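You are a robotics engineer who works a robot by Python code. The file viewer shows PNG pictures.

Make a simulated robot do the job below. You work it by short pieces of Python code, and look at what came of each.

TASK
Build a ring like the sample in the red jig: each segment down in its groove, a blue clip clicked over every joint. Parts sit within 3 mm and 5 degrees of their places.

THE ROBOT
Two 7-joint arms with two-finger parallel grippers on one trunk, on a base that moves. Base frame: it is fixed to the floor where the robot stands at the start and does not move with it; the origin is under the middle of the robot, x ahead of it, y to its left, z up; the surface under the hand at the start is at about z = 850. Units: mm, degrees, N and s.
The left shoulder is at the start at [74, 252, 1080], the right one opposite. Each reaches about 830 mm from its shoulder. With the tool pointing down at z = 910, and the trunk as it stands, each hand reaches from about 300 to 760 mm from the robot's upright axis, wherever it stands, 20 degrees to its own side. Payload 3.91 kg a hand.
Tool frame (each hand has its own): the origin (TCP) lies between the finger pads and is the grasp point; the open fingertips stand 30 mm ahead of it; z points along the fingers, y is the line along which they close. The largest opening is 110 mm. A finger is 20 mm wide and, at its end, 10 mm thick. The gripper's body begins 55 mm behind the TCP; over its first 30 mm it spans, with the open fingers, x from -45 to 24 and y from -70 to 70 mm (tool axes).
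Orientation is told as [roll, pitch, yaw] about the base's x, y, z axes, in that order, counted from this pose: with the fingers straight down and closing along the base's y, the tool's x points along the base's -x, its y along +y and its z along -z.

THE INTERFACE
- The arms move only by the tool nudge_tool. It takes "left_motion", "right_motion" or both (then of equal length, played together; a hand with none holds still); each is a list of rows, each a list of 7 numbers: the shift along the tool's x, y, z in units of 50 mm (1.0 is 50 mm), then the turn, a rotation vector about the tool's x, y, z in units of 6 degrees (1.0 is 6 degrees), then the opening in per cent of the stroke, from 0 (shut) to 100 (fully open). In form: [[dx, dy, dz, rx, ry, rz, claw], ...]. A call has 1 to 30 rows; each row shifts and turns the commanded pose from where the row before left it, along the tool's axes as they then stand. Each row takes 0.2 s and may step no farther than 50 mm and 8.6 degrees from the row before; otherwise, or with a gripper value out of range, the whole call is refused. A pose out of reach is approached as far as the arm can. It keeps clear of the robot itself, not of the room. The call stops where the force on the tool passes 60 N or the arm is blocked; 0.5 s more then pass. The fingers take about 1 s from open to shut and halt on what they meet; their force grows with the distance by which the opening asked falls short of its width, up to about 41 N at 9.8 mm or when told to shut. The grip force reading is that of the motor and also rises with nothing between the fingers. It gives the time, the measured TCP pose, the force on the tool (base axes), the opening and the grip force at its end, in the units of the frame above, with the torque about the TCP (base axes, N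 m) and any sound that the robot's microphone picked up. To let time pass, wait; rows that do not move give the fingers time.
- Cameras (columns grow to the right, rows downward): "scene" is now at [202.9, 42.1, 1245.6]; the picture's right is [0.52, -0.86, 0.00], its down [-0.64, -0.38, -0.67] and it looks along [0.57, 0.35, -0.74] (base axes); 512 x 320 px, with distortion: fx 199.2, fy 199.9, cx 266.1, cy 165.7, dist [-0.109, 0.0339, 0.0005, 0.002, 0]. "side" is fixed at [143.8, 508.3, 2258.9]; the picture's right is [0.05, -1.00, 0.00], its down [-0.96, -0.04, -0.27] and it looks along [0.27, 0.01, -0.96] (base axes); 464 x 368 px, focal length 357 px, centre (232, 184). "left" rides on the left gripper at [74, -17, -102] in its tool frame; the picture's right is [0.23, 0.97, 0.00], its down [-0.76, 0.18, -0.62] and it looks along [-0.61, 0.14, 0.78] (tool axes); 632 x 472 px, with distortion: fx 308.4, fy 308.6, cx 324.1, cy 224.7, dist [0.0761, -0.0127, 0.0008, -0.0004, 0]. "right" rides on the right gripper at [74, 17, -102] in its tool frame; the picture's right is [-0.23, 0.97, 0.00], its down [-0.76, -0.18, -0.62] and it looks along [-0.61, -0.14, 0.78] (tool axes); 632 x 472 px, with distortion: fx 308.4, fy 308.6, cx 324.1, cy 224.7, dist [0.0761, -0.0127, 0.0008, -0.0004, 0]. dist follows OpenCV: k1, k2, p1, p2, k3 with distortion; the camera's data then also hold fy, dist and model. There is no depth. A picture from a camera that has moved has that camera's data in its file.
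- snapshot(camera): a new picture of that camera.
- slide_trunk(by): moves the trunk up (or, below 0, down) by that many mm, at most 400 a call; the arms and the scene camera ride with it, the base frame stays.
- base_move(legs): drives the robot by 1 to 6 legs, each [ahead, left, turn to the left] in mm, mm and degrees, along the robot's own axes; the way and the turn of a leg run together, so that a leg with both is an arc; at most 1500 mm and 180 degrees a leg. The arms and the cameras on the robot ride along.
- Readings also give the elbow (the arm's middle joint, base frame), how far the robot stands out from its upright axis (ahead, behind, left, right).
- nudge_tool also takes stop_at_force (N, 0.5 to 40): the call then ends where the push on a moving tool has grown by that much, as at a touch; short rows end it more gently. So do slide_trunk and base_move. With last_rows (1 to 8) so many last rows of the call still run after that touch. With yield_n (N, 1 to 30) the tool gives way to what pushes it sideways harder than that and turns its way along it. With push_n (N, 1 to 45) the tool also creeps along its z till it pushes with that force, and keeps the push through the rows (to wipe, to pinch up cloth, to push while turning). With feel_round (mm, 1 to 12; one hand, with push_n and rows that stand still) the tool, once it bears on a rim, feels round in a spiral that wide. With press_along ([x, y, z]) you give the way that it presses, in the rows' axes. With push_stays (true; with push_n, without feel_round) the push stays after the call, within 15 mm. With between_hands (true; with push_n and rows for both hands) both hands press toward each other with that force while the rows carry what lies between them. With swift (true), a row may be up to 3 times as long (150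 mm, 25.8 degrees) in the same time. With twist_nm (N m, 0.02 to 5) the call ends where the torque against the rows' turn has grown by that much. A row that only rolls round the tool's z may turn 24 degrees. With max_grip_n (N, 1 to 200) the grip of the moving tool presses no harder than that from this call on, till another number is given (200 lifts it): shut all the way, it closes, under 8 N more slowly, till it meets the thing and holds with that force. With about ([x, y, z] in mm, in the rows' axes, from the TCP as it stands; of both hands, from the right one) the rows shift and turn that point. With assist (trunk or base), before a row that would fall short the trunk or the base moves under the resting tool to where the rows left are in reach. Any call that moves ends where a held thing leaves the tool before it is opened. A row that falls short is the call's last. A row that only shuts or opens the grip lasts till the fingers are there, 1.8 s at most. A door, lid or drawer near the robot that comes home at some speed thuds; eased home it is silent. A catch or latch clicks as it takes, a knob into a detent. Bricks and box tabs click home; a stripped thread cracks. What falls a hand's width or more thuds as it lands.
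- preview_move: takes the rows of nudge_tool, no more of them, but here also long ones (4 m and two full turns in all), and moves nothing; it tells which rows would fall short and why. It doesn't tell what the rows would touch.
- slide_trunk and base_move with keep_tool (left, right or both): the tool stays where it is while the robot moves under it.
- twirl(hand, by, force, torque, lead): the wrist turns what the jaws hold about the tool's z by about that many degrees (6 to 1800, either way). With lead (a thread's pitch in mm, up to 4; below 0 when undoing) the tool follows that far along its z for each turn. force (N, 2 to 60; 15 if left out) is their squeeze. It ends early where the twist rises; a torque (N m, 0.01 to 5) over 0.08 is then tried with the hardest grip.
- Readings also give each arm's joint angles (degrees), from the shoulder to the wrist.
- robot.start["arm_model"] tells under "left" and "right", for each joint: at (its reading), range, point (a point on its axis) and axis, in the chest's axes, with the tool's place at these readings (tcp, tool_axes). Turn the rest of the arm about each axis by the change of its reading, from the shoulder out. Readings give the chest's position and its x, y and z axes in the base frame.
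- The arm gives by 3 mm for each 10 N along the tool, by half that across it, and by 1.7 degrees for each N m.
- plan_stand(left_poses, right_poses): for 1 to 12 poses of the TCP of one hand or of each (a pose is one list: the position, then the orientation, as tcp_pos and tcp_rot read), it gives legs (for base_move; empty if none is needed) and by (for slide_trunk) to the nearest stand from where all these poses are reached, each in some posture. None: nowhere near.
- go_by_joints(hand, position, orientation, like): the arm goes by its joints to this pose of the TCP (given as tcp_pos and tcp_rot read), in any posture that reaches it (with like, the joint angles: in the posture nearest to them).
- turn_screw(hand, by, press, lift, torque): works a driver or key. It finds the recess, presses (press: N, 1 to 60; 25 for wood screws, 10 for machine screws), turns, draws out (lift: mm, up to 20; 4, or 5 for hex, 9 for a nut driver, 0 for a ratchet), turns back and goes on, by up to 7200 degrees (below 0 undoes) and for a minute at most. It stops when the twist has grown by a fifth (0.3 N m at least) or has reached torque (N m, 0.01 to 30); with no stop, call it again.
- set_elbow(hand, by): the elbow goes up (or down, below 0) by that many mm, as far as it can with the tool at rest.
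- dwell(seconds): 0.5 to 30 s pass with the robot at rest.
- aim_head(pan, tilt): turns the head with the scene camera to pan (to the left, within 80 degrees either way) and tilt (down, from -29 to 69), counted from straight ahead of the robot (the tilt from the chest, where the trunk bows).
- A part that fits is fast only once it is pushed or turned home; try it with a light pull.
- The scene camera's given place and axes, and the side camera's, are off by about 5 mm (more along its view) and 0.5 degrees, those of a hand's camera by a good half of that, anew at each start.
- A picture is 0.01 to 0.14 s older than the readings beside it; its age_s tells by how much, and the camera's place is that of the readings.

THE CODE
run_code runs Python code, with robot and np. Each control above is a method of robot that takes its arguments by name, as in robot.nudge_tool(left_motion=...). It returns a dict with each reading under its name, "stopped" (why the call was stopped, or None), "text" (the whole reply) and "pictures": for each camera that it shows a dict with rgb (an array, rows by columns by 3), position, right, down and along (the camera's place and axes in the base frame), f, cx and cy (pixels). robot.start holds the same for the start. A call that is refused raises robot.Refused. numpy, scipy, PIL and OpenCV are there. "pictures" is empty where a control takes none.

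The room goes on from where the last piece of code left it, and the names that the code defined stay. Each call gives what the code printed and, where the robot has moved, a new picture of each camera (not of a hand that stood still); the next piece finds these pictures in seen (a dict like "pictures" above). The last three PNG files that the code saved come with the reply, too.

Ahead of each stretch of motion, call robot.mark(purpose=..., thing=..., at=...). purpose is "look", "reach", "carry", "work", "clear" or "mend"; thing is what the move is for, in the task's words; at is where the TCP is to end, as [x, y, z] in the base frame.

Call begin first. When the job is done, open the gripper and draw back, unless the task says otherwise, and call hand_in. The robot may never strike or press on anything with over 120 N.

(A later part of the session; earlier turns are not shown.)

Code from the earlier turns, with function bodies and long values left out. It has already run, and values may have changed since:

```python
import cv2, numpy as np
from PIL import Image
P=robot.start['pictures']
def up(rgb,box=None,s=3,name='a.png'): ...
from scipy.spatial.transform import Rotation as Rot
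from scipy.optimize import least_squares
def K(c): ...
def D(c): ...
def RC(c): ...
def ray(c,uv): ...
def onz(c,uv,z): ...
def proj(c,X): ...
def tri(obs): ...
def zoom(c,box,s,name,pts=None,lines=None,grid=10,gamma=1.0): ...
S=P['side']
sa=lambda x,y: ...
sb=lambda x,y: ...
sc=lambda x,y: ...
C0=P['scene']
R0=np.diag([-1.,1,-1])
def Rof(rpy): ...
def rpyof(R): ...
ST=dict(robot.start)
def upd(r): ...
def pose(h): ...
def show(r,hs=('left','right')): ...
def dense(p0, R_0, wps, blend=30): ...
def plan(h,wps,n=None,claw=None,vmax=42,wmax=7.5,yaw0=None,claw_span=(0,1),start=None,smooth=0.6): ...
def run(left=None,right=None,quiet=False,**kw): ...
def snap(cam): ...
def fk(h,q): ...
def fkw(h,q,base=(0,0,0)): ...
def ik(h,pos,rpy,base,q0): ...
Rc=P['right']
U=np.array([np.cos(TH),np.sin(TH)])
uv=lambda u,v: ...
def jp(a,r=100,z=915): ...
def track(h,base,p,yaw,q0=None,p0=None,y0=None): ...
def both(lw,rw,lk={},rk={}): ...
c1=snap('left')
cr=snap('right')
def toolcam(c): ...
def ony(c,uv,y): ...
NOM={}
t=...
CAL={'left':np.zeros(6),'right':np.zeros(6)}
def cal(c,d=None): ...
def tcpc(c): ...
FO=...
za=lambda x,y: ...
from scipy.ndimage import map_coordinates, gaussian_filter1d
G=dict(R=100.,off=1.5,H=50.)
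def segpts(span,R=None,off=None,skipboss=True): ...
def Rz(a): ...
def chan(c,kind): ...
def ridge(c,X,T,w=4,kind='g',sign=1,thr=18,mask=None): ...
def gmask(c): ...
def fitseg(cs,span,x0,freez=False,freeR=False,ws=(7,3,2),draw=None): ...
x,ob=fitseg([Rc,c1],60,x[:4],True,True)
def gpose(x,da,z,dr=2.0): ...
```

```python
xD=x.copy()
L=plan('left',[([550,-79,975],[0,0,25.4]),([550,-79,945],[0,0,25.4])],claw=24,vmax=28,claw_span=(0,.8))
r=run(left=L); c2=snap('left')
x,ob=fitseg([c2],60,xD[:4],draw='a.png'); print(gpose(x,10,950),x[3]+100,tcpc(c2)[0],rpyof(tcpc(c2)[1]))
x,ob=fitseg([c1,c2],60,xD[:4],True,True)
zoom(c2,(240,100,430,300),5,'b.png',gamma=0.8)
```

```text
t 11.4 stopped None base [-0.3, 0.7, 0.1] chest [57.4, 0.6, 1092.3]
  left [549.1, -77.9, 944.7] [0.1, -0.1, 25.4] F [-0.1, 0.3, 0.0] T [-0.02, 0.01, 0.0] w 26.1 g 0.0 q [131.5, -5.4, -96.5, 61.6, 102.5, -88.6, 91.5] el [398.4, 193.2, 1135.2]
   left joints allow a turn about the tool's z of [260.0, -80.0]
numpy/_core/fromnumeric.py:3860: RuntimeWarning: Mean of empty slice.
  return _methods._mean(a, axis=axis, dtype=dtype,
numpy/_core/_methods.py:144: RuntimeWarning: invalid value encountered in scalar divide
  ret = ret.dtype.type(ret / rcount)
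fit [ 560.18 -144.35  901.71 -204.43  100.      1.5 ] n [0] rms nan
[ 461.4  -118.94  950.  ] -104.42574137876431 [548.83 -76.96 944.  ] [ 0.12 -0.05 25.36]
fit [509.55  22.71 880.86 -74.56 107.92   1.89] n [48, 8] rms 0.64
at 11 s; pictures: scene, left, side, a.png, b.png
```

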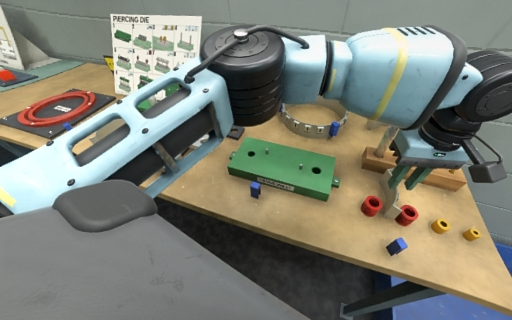

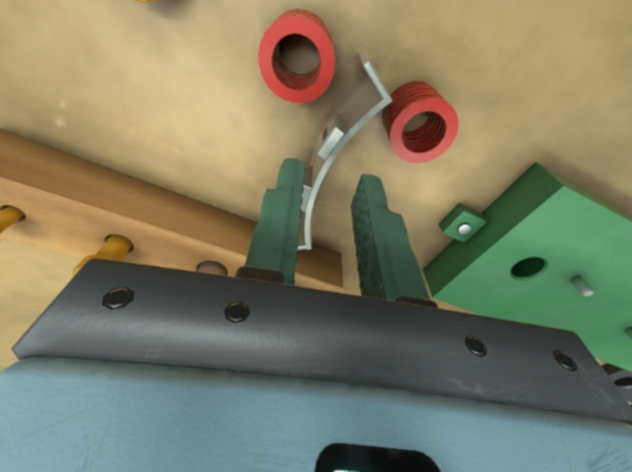

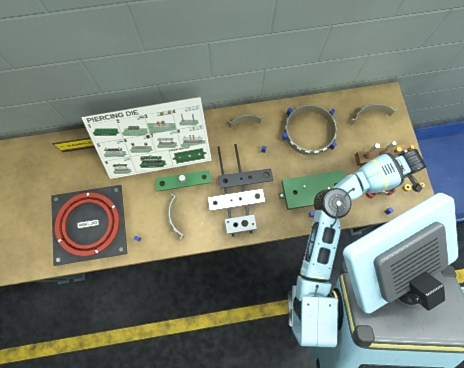

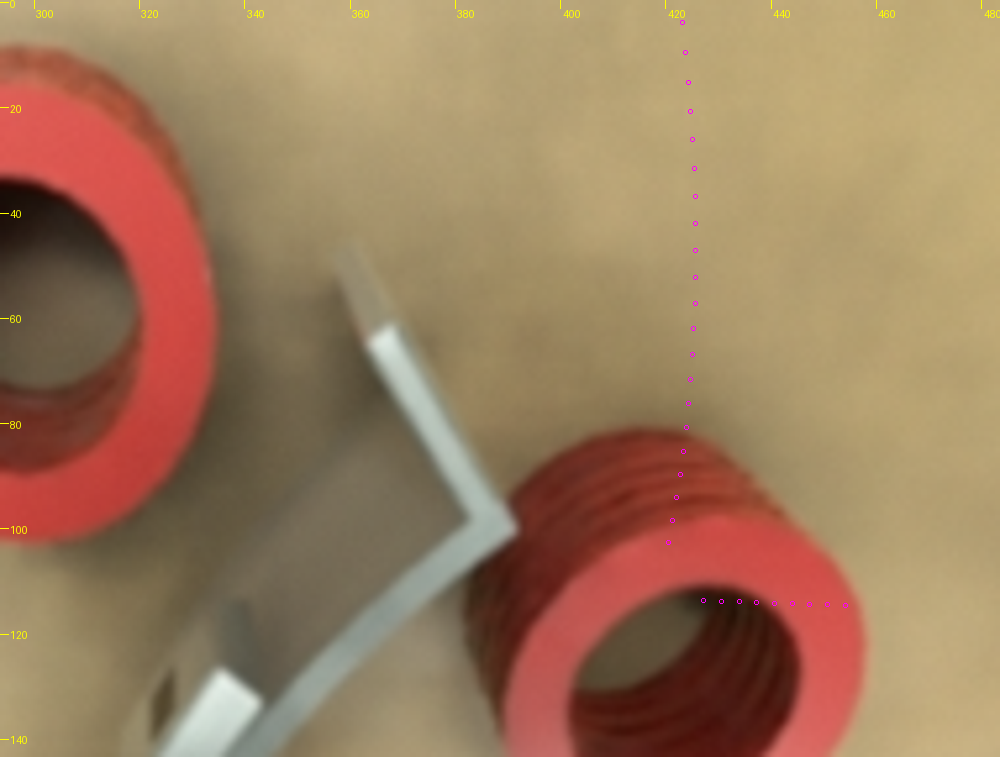

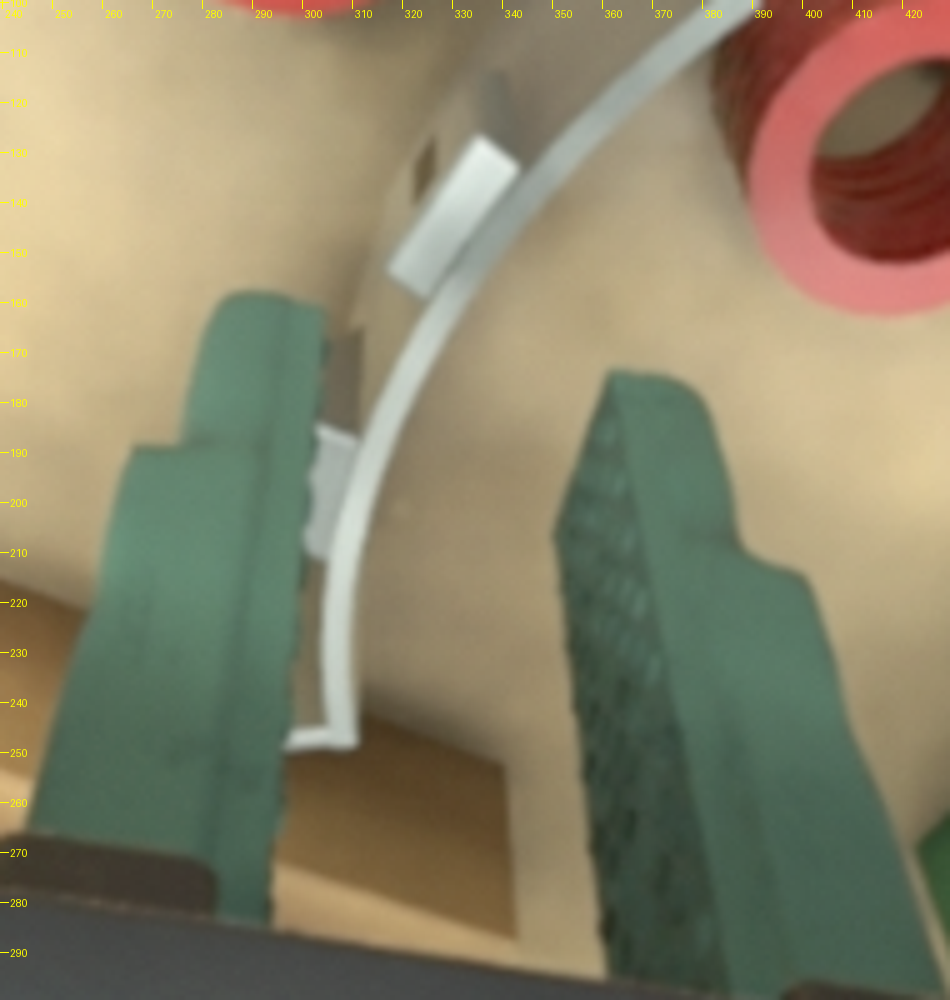

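```python
def chan(c,kind):
    a=c['rgb'].astype(float)
    return {'b':a[...,2],'g':a.mean(2),'r':a[...,0],'red':a[...,0]-a[...,1],'blue':a[...,2]-a[...,0],'seg':a[...,2]+0.5*a[...,1]-0.9*a[...,0]}[kind]
def fitseg(cs,span,x0,freez=False,freeR=False,ws=(7,3,2),draw=None,kind='seg',usemask=True):
    x=np.r_[np.array(x0[:4],float),G['R'],G['off']]; xi=x.copy()
    for w in ws:
        X,T=segpts(span,x[4],x[5]); M=Rz(x[3])
        ob=[ridge(cal(c),X@M.T+x[:3],T@M.T,w,kind=kind,thr=15,mask=gmask(c) if (w<4 and usemask) else None) for c in cs]
        def f(y):
            X,_=segpts(span,y[4],y[5]); W=X@Rz(y[3]).T+y[:3]
            return np.r_[np.concatenate([((proj(cal(c),W[o[:,0].astype(int)])-o[:,1:3])*o[:,3:5]).sum(1) for c,o in zip(cs,ob)]),(y-xi)*np.array([.01,.01,0.01 if freez else 100,.01,0.01 if freeR else 100,0.5 if freeR else 100])]
        s=least_squares(f,x,loss='soft_l1',f_scale=0.3); x=s.x
    print('fit',x,'n',[len(o) for o in ob],'rms',np.sqrt(np.mean(s.fun[:-6]**2)).round(2))
    if draw:
        X,_=segpts(span,x[4],x[5],False); u=proj(cal(cs[-1]),X@Rz(x[3]).T+x[:3]); autozoom(cs[-1],u,draw)
    return x,ob
def autozoom(c,u,name,m=30,lines=None,size=1000,gamma=1.0,dots=True):
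    b=(max(int(u[:,0].min())-m,0),max(int(u[:,1].min())-m,0),min(int(u[:,0].max())+m,c['rgb'].shape[1]),min(int(u[:,1].max())+m,c['rgb'].shape[0]))
    zoom(c,b,min(size/(b[2]-b[0]),size/(b[3]-b[1])),name,pts=u if dots else None,grid=20,lines=lines,gamma=gamma)
G['off']=1.75
x,ob=fitseg([c2],60,xD[:4],draw='a.png'); print(gpose(x,10,950),x[3]+100)
x,ob=fitseg([c1,c2],60,xD[:4],True,True)
x,ob=fitseg([c1,c2],60,xD[:4],True,False);print(gpose(x,10,950),x[3]+100)
for i in range(3):
    r=robot.snapshot(camera='left'); c=r['pictures']['left']; print(c['position'],c['along']*100,list(r.keys()))
```

```text
fit [528.11  18.2  901.71 -75.23 100.     1.75] n [32] rms 0.14
[570.85 -74.42 950.  ] 24.77051837783918
fit [509.58  23.   880.68 -74.6  108.18   1.98] n [48, 8] rms 0.62
fit [506.12  13.02 901.38 -74.55 100.     1.75] n [48, 0] rms 0.04
[549.95 -79.09 950.  ] 25.44916375216232
[ 489.2 -124.6 1046.2] [ 48.86  39.03 -78.04] ['stopped', 'text', 'taken', 'pictures']
[ 489.2 -124.6 1046.2] [ 48.86  39.03 -78.04] ['stopped', 'text', 'taken', 'pictures']
[ 489.2 -124.6 1046.2] [ 48.86  39.03 -78.04] ['stopped', 'text', 'taken', 'pictures']
at 11 s; pictures: a.png
```

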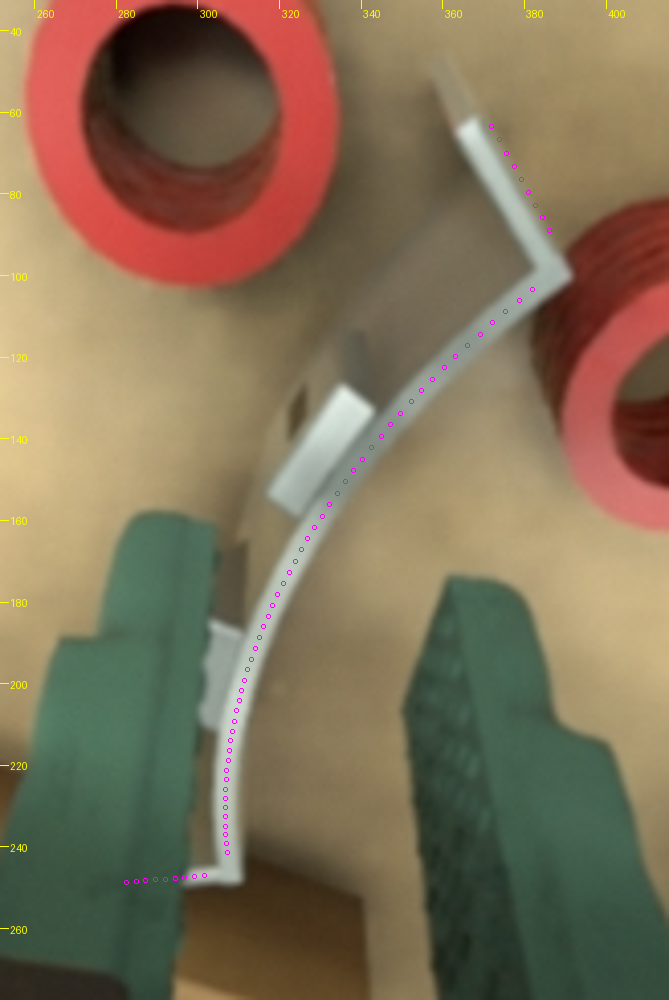

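```python
c2=snap('left')
x,ob=fitseg([c2],60,[527,18,901.5,-74.5],draw='a.png',ws=(9,5,3,2),usemask=False); print(gpose(x,10,950),x[3]+100)
x2,ob=fitseg([c2],60,x,True,draw='a.png',ws=(5,3,2),usemask=False); print(gpose(x2,10,950),x2[3]+100)
print(onz(cal(c2),(297,55),884.5),onz(cal(c2),(422.5,131.5),884.5))
s2=snap('scene'); 
Image.fromarray(np.hstack([C0['rgb'][150:260,340:450],s2['rgb'][150:260,340:450]])).resize((1540,770),Image.BICUBIC).save('b.png')
```

```text
fit [528.14  18.24 901.5  -74.24 100.     1.75] n [41] rms 0.45
[572.47 -73.62 950.  ] 25.758683692569065
fit [529.18  18.92 899.29 -74.64 100.     1.75] n [42] rms 0.1
[572.87 -73.25 950.  ] 25.36055062316673
[ 519.22 -118.92  884.5 ] [507.1  -47.13 884.5 ]
at 11 s; pictures: a.png, b.png
```

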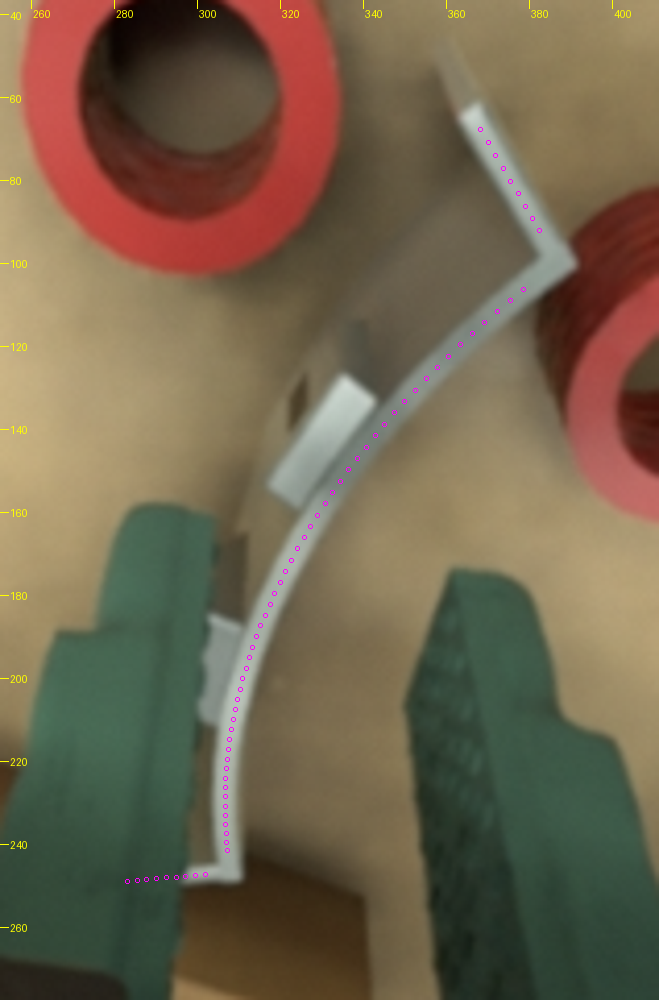

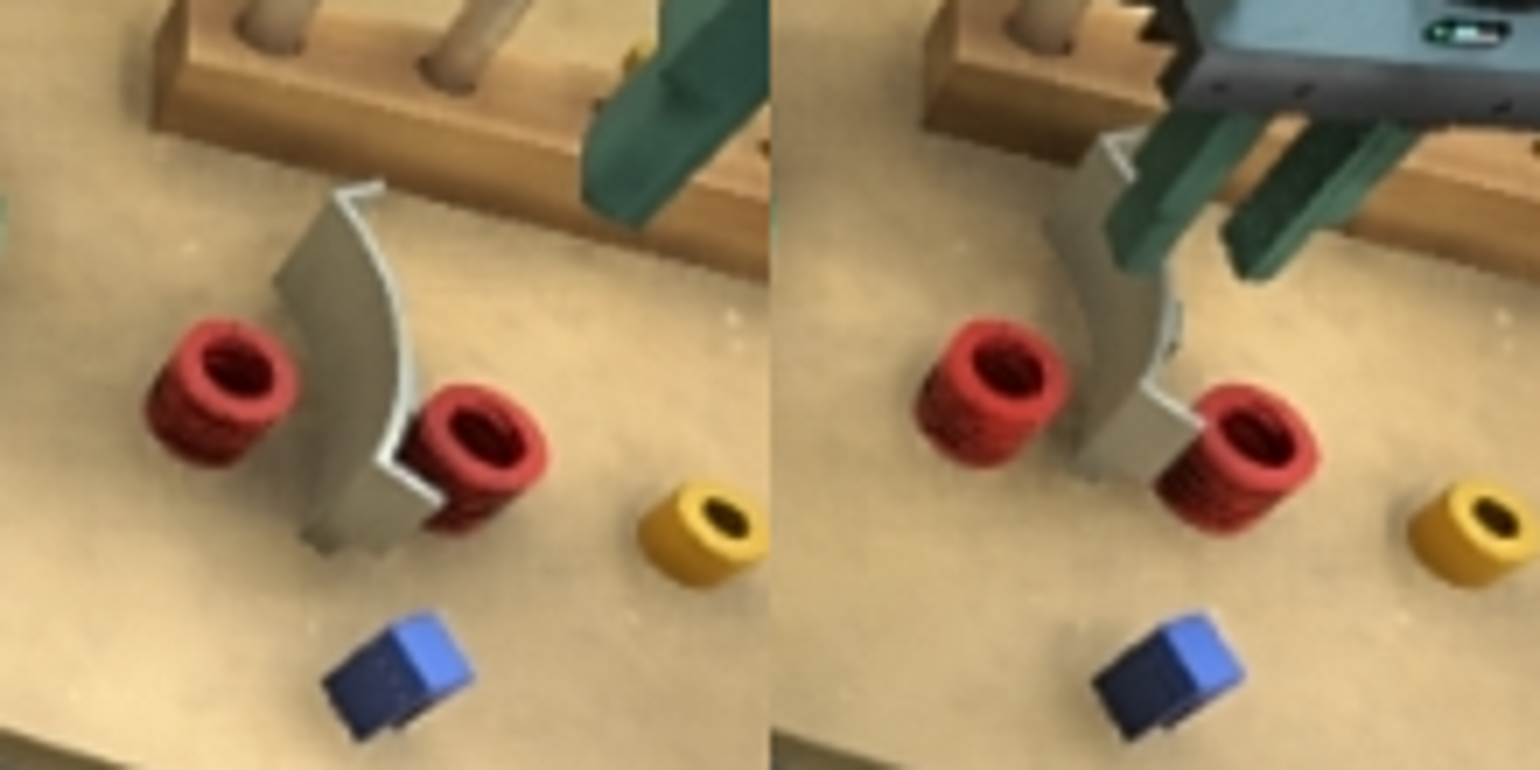

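```python
xD=x2.copy()
robot.mark(purpose='reach',thing='shortest segment',at=[573,-73.3,902])
L=plan('left',[([573,-73.5,936],[0,0,25.4]),([573,-73.5,902],[0,0,25.4])],vmax=14)
r=run(left=L,); c3=snap('left')
x,ob=fitseg([c3],60,xD,ws=(5,3,2),draw='a.png'); print(gpose(x,10,950),x[3]+100,tcpc(c3)[0])
```

```text
t 12.9 stopped None base [-0.3, 0.7, 0.1] chest [57.4, 0.6, 1092.3]
  left [573.7, -74.1, 902.3] [0.1, -0.1, 25.4] F [-0.2, 0.1, 0.0] T [-0.04, -0.01, 0.04] w 26.1 g 0.0 q [126.5, -7.3, -97.8, 54.5, 99.2, -86.4, 86.5] el [399.7, 179.0, 1108.8]
   left joints allow a turn about the tool's z of [250.0, -90.0]
fit [535.31  19.62 899.29 -84.82 100.     1.75] n [8] rms 0.12
[562.02 -78.82 950.  ] 15.182197358362473 [574.16 -72.71 901.04]
at 13 s; pictures: scene, left, side, a.png
```

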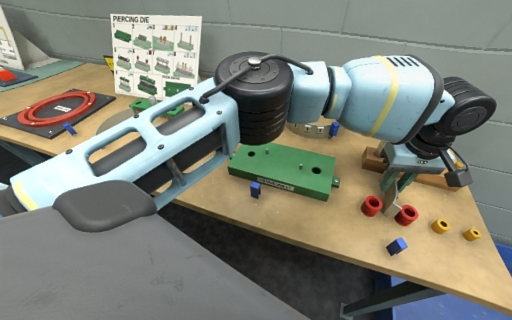

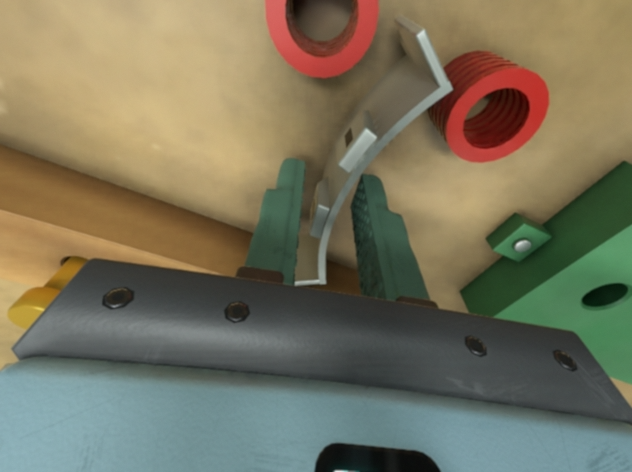

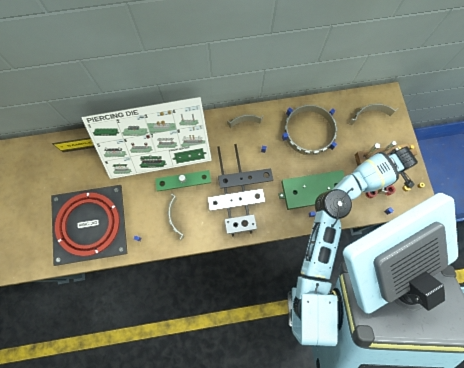

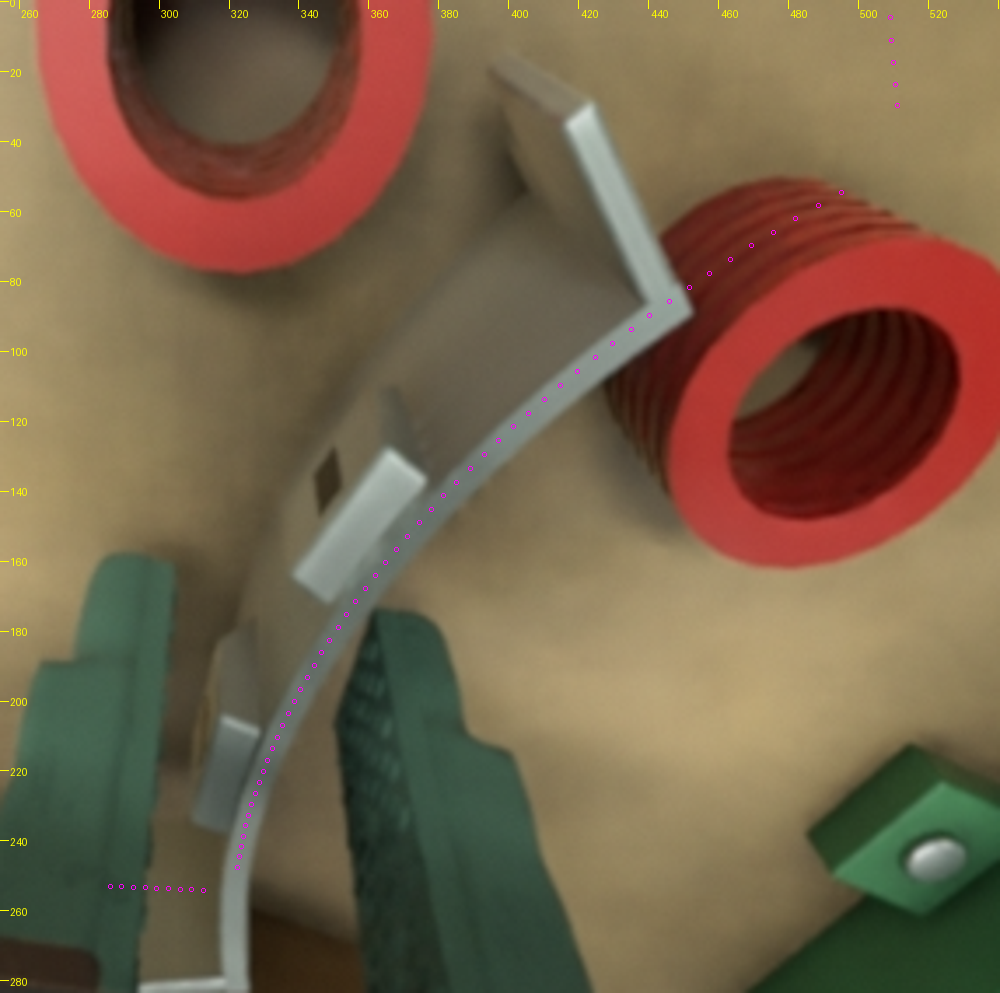

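```python
def gmask(c):
    yy,xx=np.mgrid[:472,:632]
    m=((yy>258+(xx-90)*0.137-1) if c['cam']=='left' else (yy>316-(xx-110)*0.151-1)).astype(np.uint8)
    n=cal(NOM[c['cam']]); w=c.get('w',110)/2
    if c.get('maskf',True):
      for sg in(-1,1):
        for z1,th in((28,10),(3,16)):
            B=np.array([[x,sg*(w+0.8+y),z] for x in(-9,9) for y in(0,th) for z in(-40,z1)])
            cv2.fillConvexPoly(m,cv2.convexHull(proj(n,B).astype(np.int32)),1)
    return m>0
c3['maskf']=False
x,ob=fitseg([c3],60,xD,ws=(5,3,2)); print(gpose(x,10,950),x[3]+100,tcpc(c3)[0])
r=run(left=[[0,0,0,0,0,0,0]]); c4=snap('left'); c4['maskf']=False
x,ob=fitseg([c4],60,xD,ws=(7,3,2)); print(gpose(x,10,950),x[3]+100,tcpc(c4)[0])
if 3<r['left_width']<12:
    robot.mark(purpose='carry',thing='shortest segment',at=[440,10,1060])
    r=run(left=plan('left',[([571,-74,965],[0,0,25.4]),([540,-60,1020],[0,0,35]),([440,10,1060],[0,0,65])],vmax=35)); c5=snap('left'); c5['maskf']=False
```

```text
fit [535.31  19.62 899.29 -84.82 100.     1.75] n [8] rms 0.12
[562.02 -78.82 950.  ] 15.182197358362473 [574.16 -72.71 901.04]
t 13.7 stopped None base [-0.3, 0.7, 0.1] chest [57.4, 0.6, 1092.3]
  left [573.1, -73.4, 901.9] [0.1, -0.1, 25.4] F [-0.1, 0.9, -0.6] T [0.02, 0.01, 0.04] w 8.2 g 40.9 q [126.5, -7.3, -97.8, 54.7, 99.2, -86.3, 86.7] el [399.7, 179.0, 1108.8]
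   left_mean force [-0.13, 0.27, -0.32]
   right_mean force [-0.25, 0.16, 0.0]
   left joints allow a turn about the tool's z of [250.0, -90.0]
fit [530.76  18.53 899.29 -71.71 100.     1.75] n [7] rms 0.06
[579.1  -71.29 950.  ] 28.289293127614116 [573.23 -73.2  901.52]
t 16.1 stopped None base [-0.3, 0.7, 0.1] chest [57.2, -0.4, 1091.3]
  left [440.9, 10.3, 1059.8] [-0.3, 0.0, 65.0] F [0.6, 0.4, -2.4] T [-0.03, -0.03, 0.01] w 8.2 g 40.9 q [147.1, 15.3, -91.4, 97.0, 115.4, -92.1, 146.9] el [367.8, 312.4, 1227.1]
   left joints allow a turn about the tool's z of [320.0, -40.0]
at 16 s; pictures: scene, left, side
```

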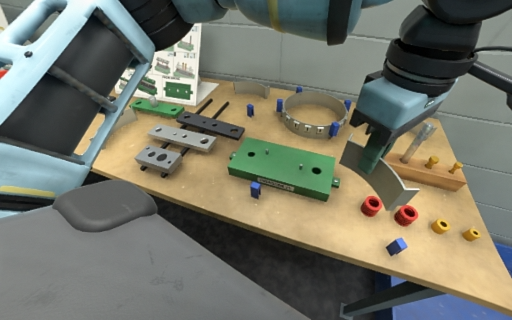

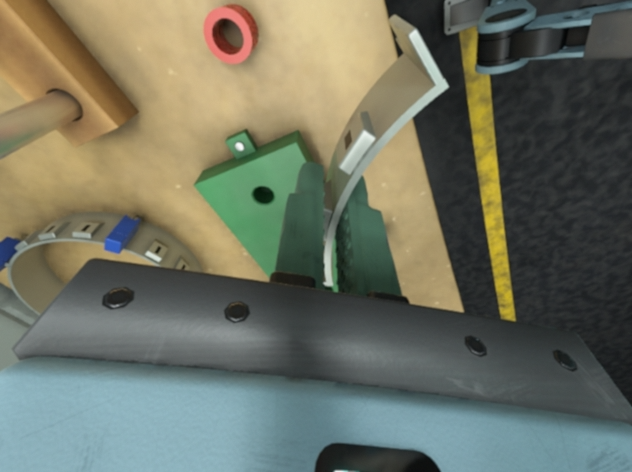

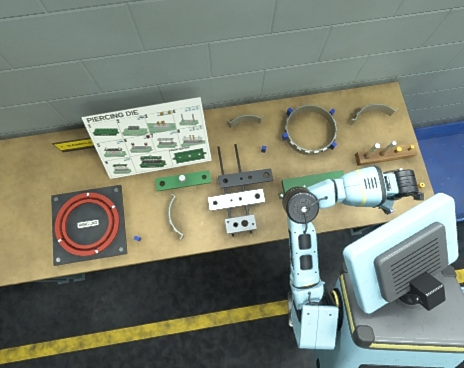

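```python
for p in[(632,40),(632,5),(585,35),(505,15),(480,65)]:
    print(p,[onz(cal(c5),p,z).round(0) for z in(900,850,700,450,100)])
def chan(c,kind):
    a=c['rgb'].astype(float)
    return {'b':a[...,2],'g':a.mean(2),'r':a[...,0],'red':a[...,0]-a[...,1],'blue':a[...,2]-a[...,0],'seg':a[...,2]*0.7+0.7*a[...,1]-0.8*a[...,0]}[kind]
def ridge(c,X,T,w=4,kind='seg',sign=1,thr=1.5,mask=None,half=1.5,up=(0,0,1)):
    im=sign*chan(c,kind); u=proj(c,X); t=proj(c,X+T*0.5)-u; t/=np.linalg.norm(t,axis=1)[:,None]; n=np.c_[-t[:,1],t[:,0]]
    HW=abs(((proj(c,X+np.cross(T,up)*half)-u)*n).sum(1)); out=[]
    for i in range(len(X)):
        hw=max(HW[i],1.2); s=np.arange(-int((w+hw+3)*4),int((w+hw+3)*4)+1)/4; q=u[i]+s[:,None]*n[i]
        if q.min()<1 or q[:,0].max()>im.shape[1]-2 or q[:,1].max()>im.shape[0]-2: continue
        if mask is not None:
            qq=q[abs(s)<hw+1].astype(int)
            if mask[qq[:,1],qq[:,0]].any(): continue
        pr=np.mean([map_coordinates(im,[q[:,1]+k*t[i,1],q[:,0]+k*t[i,0]],order=1) for k in(-1,0,1)],0)
        g=gaussian_filter1d(pr,2,order=1)*4; m=int(round(hw*4)); ks=np.where(abs(s)<=w)[0]
        sc_=np.sqrt(np.clip(g[ks-m],0,None)*np.clip(-g[ks+m],0,None)); k=ks[np.argmax(sc_)]
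        if sc_.max()<2.0: continue
        def cen(j,sg):
            j=j-3+np.argmax(sg*g[j-3:j+4]); sl=slice(max(j-5,0),j+6); ww=np.clip(sg*g[sl]-0.5*sg*g[j],0,None); return (s[sl]*ww).sum()/ww.sum()
        a,b=cen(k-m,1),cen(k+m,-1)
        out.append((i,*(u[i]+(a+b)/2*n[i]),*n[i],(b-a)/HW[i]*half))
    return np.array(out).reshape(-1,6)
for c in(c2,c3,c4):
    x,ob=fitseg([c],60,xD,True,ws=(8,3,2),draw='a.png'); print(gpose(x,10,950),x[3]+100,tcpc(c)[0],np.median(ob[0][:,5]))
def inhand(c,span,x0,draw=None,freez=False,ws=(8,3,2)):
    # upright hand frame: origin TCP, axes as base at yaw 0
    n=dict(NOM[c['cam']]); n.update(rgb=c['rgb'],cam=c['cam'],w=c['w'],maskf=False)
    for k in('position','right','down','along'): n[k]=R0@n[k]
    return fitseg([n],span,x0,freez,ws=ws,draw=draw)[0]
hD=inhand(c4,60,[0,102,-2.3,-100]); hD=inhand(c5,60,[0,102,-2.3,-100],'b.png');inhand(c5,60,[0,102,-2.3,-100],freez=True)
zoom(c5,(420,0,632,110),6,'c.png',gamma=.7)
```

```text
(632, 40) [array([228.,  20., 900.]), array([190.,  36., 850.]), array([ 76.,  85., 700.]), array([-114.,  167.,  450.]), array([-380.,  281.,  100.])]
(632, 5) [array([236.,  -2., 900.]), array([199.,  10., 850.]), array([ 90.,  47., 700.]), array([-92., 107., 450.]), array([-348.,  192.,  100.])]
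(585, 35) [array([259.,   9., 900.]), array([227.,  24., 850.]), array([131.,  66., 700.]), array([-29., 137., 450.]), array([-253.,  237.,  100.])]
(505, 15) [array([313., -16., 900.]), array([291.,  -6., 850.]), array([227.,  22., 700.]), array([119.,  70., 450.]), array([-33., 136., 100.])]
(480, 65) [array([326.,  12., 900.]), array([306.,  27., 850.]), array([249.,  71., 700.]), array([152., 145., 450.]), array([ 18., 248., 100.])]
fit [529.16  18.92 899.3  -74.64 100.     1.75] n [42] rms 0.1
[572.84 -73.25 950.  ] 25.35653162864763 [548.83 -76.96 944.  ] 3.1961225034262988
fit [536.36  20.62 898.04 -74.67 100.     1.75] n [46] rms 0.13
[580.01 -71.57 950.  ] 25.33331707612753 [574.16 -72.71 901.04] 3.129662658377189
fit [530.49  19.99 897.75 -75.6  100.     1.75] n [29] rms 0.36
[572.62 -72.9  950.  ] 24.39877831349817 [573.23 -73.2  901.52] 3.1855162387723164
fit [   0.55  102.23   -2.3  -101.81  100.      1.75] n [26] rms 0.21
fit [   0.97  102.1    -2.3  -100.96  100.      1.75] n [30] rms 0.46
fit [   0.66  102.     -1.76 -100.87  100.      1.75] n [30] rms 0.47
at 16 s; pictures: a.png, b.png, c.png
```

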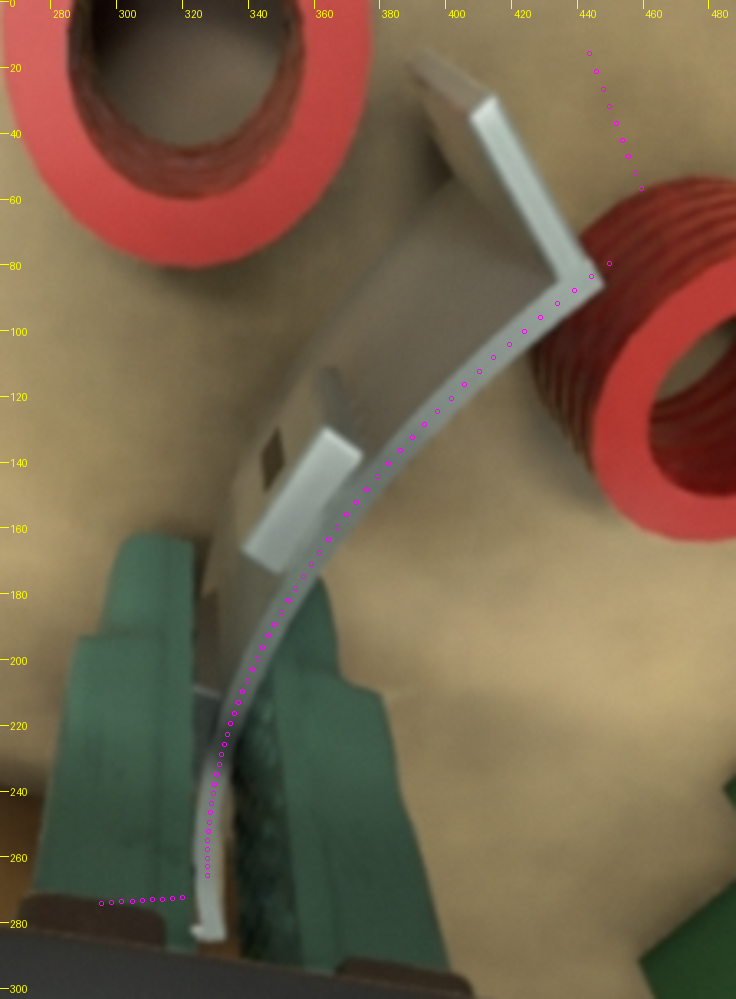

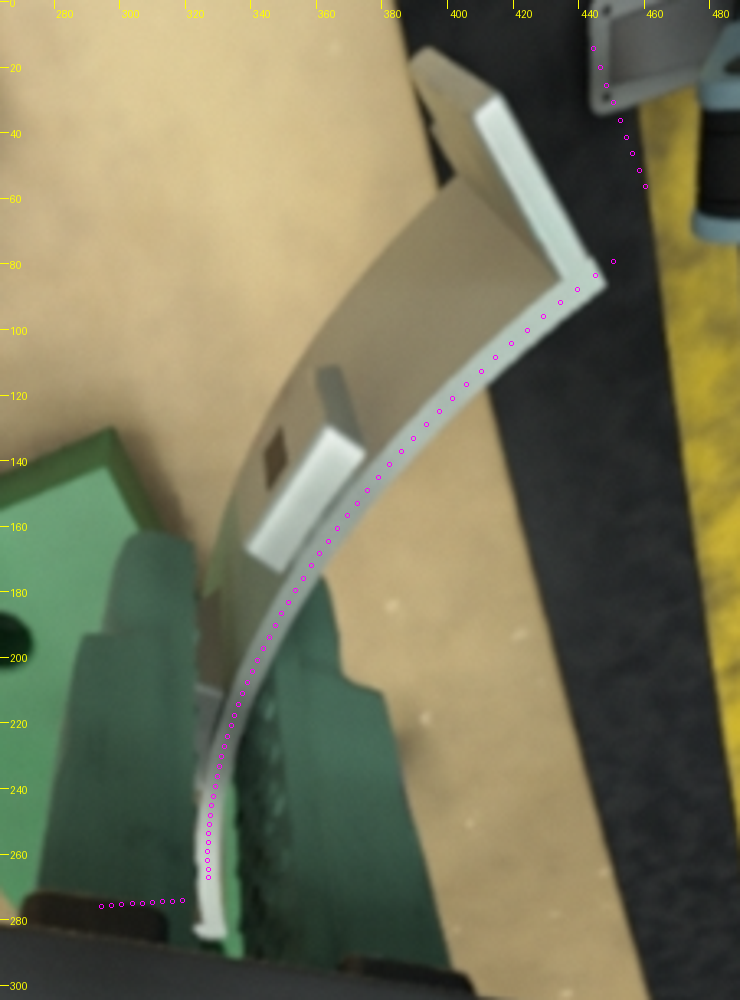

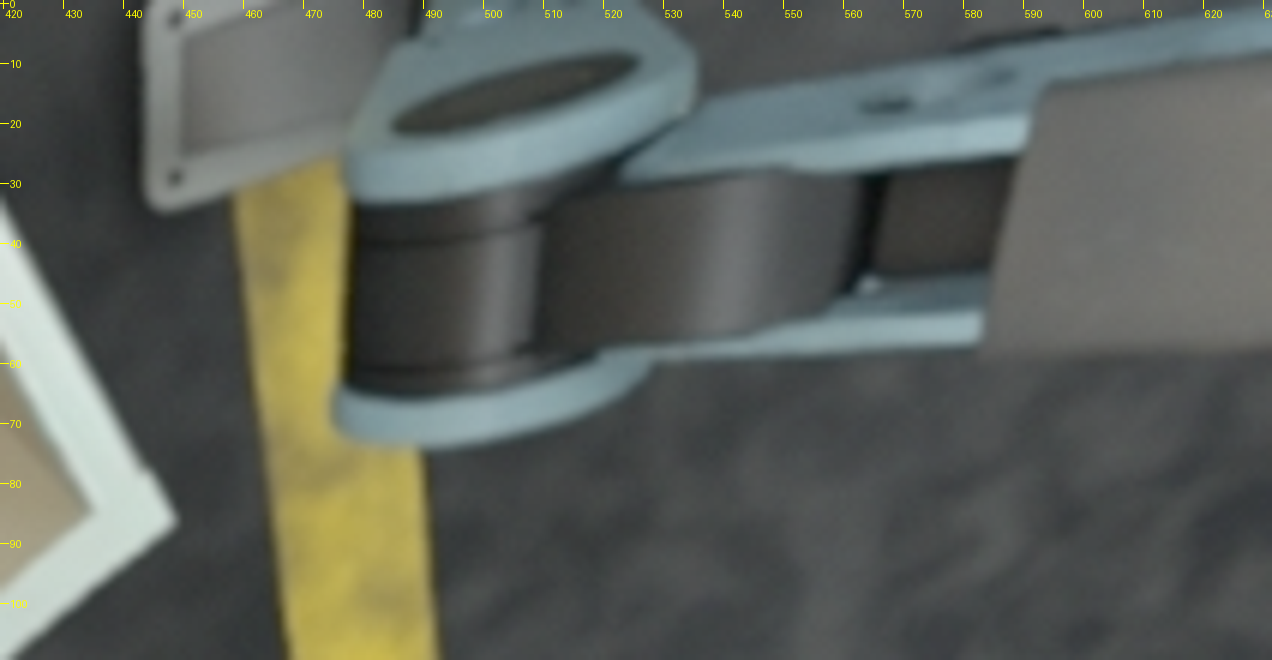

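```python
hD=inhand(c4,60,[3,102,-3,-98.3],freez=True,ws=(14,8,3,2)); hD=inhand(c5,60,hD,'b.png',freez=True)
w=onz(cal(cr),[(594,240),(570,20)],0); print('wall u',w[:,:2]@U)
def leg_to(x,y,hd):
    bx,by,bh=ST['robot x, y, heading']; d=Rz(-bh)[:2,:2]@np.array([x-bx,y-by]); t=np.radians(hd-bh)
    if abs(t)>1e-4:
        A=np.array([[np.sin(t),-(1-np.cos(t))],[1-np.cos(t),np.sin(t)]])/t; d2=np.linalg.solve(A,d)
    else: d2=d
    print('straight',d,'arc',d2); return [float(d2[0]),float(d2[1]),float(hd-bh)]
robot.mark(purpose='reach',thing='longest segment',at=[897,-42,902])
r=upd(robot.base_move(legs=[leg_to(175,20,20)])); show(r)
```

```text
fit [  1.27 102.5   -3.69 -96.85 100.     1.75] n [40] rms 0.14
fit [  1.49 102.22  -3.13 -97.08 100.     1.75] n [40] rms 0.13
wall u [ 970.22 1024.36]
straight [175.33  18.99] arc [176.87 -11.65]
t 17.9 stopped None base [176.9, 19.9, 20.2] chest [226.8, 38.5, 1090.2]
  left [584.8, 178.8, 1059.8] [-0.2, 0.1, 84.8] F [0.5, 0.1, -2.3] T [0.0, 0.0, 0.02] w 8.2 g 41.3 q [147.0, 15.1, -91.4, 96.8, 115.4, -92.1, 146.7] el [415.0, 437.1, 1224.6]
  right [809.2, -175.2, 1086.7] [-0.3, 0.1, -79.0] F [-0.5, 0.4, 0.3] T [0.02, 0.03, 0.04] w 37.7 g 0.1 q [146.9, 56.2, -94.0, 83.0, -77.2, 109.1, -52.4] el [598.7, -372.6, 1168.5]
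at 18 s; pictures: scene, right, left, side, b.png
```

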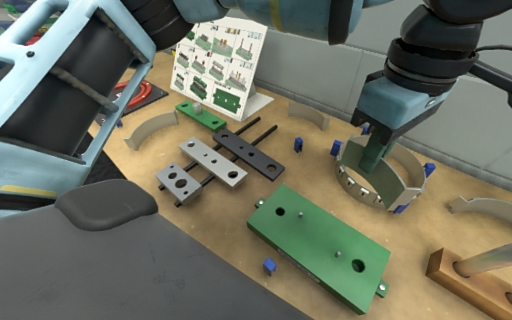

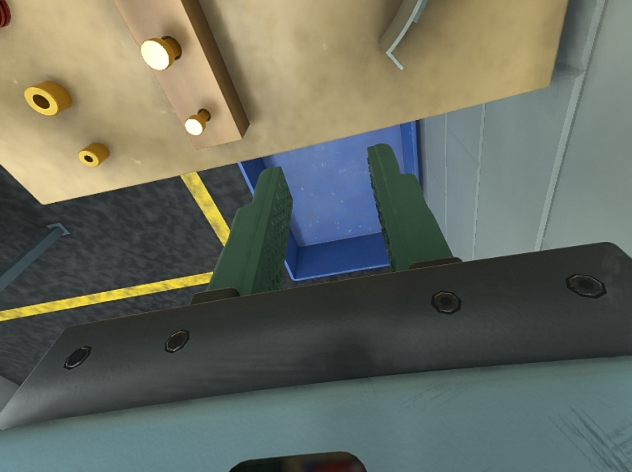

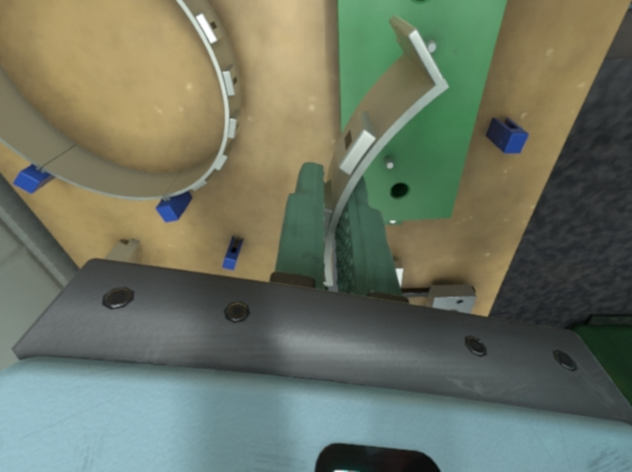

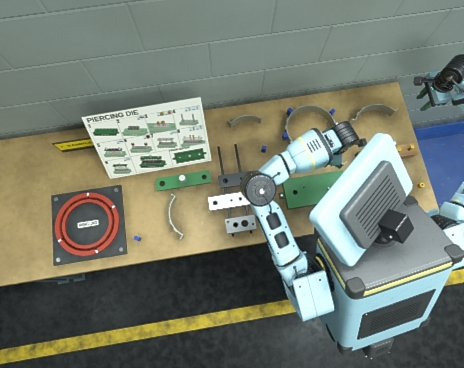

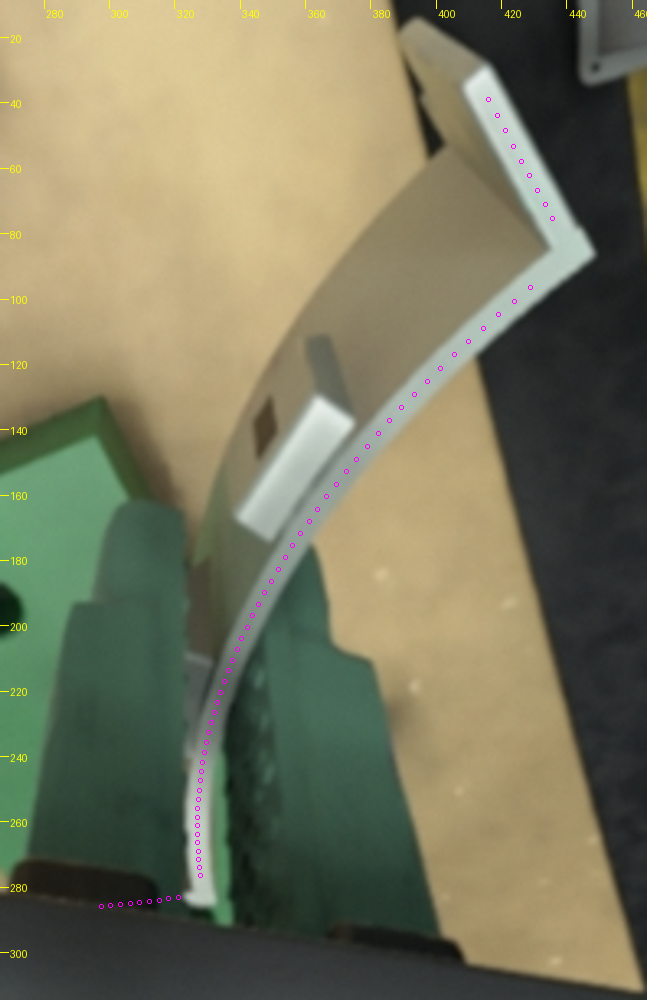

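```python
c6=snap('left'); c7=snap('right'); s3=snap('scene')
e2=onz(cal(c7),(388.5,53.5),899); e3=onz(cal(c7),(402,68),899); print(e2,e3,np.degrees(np.arctan2(*(e3-e2)[1::-1])),onz(S,sa(1338,240),899),onz(S,sa(1502,203),899),onz(cal(c7),(549,86),849)[:2]@U)
R_=plan('right',[([890,-50,1010],[0,0,-74]),([895,-44,975],[0,0,-74])],claw=30,vmax=32)
t=robot.preview_move(right_motion=R_)['text']; print(t)
if 'every row' in t:
    r=run(right=R_); c8=snap('right')
    x,ob=fitseg([c8],120,[799,-71,899,16],ws=(16,10,5,2),draw='a.png'); print(gpose(x,0,902),x[3]-90)
zoom(c6,(0,120,270,280),6,'b.png',gamma=.8)
zoom(c6,(478,105,540,165),14,'c.png',gamma=.7)
```

```text
[ 860.84 -156.92  899.  ] [ 873.02 -167.98  899.  ] -42.24844072327289 [822.68  30.07 899.  ] [ 873.03 -143.88  899.  ] 964.152526723202
every row is in reach
t 20.0 stopped None base [177.3, 20.0, 20.2] chest [226.6, 38.2, 1090.2]
  right [894.1, -44.4, 973.9] [0.0, 0.3, -74.1] F [0.1, 0.2, -0.3] T [0.01, 0.01, -0.01] w 32.2 g 0.1 q [131.5, 32.8, -95.0, 57.5, -82.7, 95.2, -61.2] el [653.8, -238.2, 1132.8]
   right joints allow a turn about the tool's z of [230.0, -110.0]
fit [787.9  -84.78 899.    19.63 100.     1.75] n [42] rms 0.56
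[883.97 -50.52 902.  ] -70.37354358606318
at 20 s; pictures: scene, right, side, a.png, b.png, c.png
```

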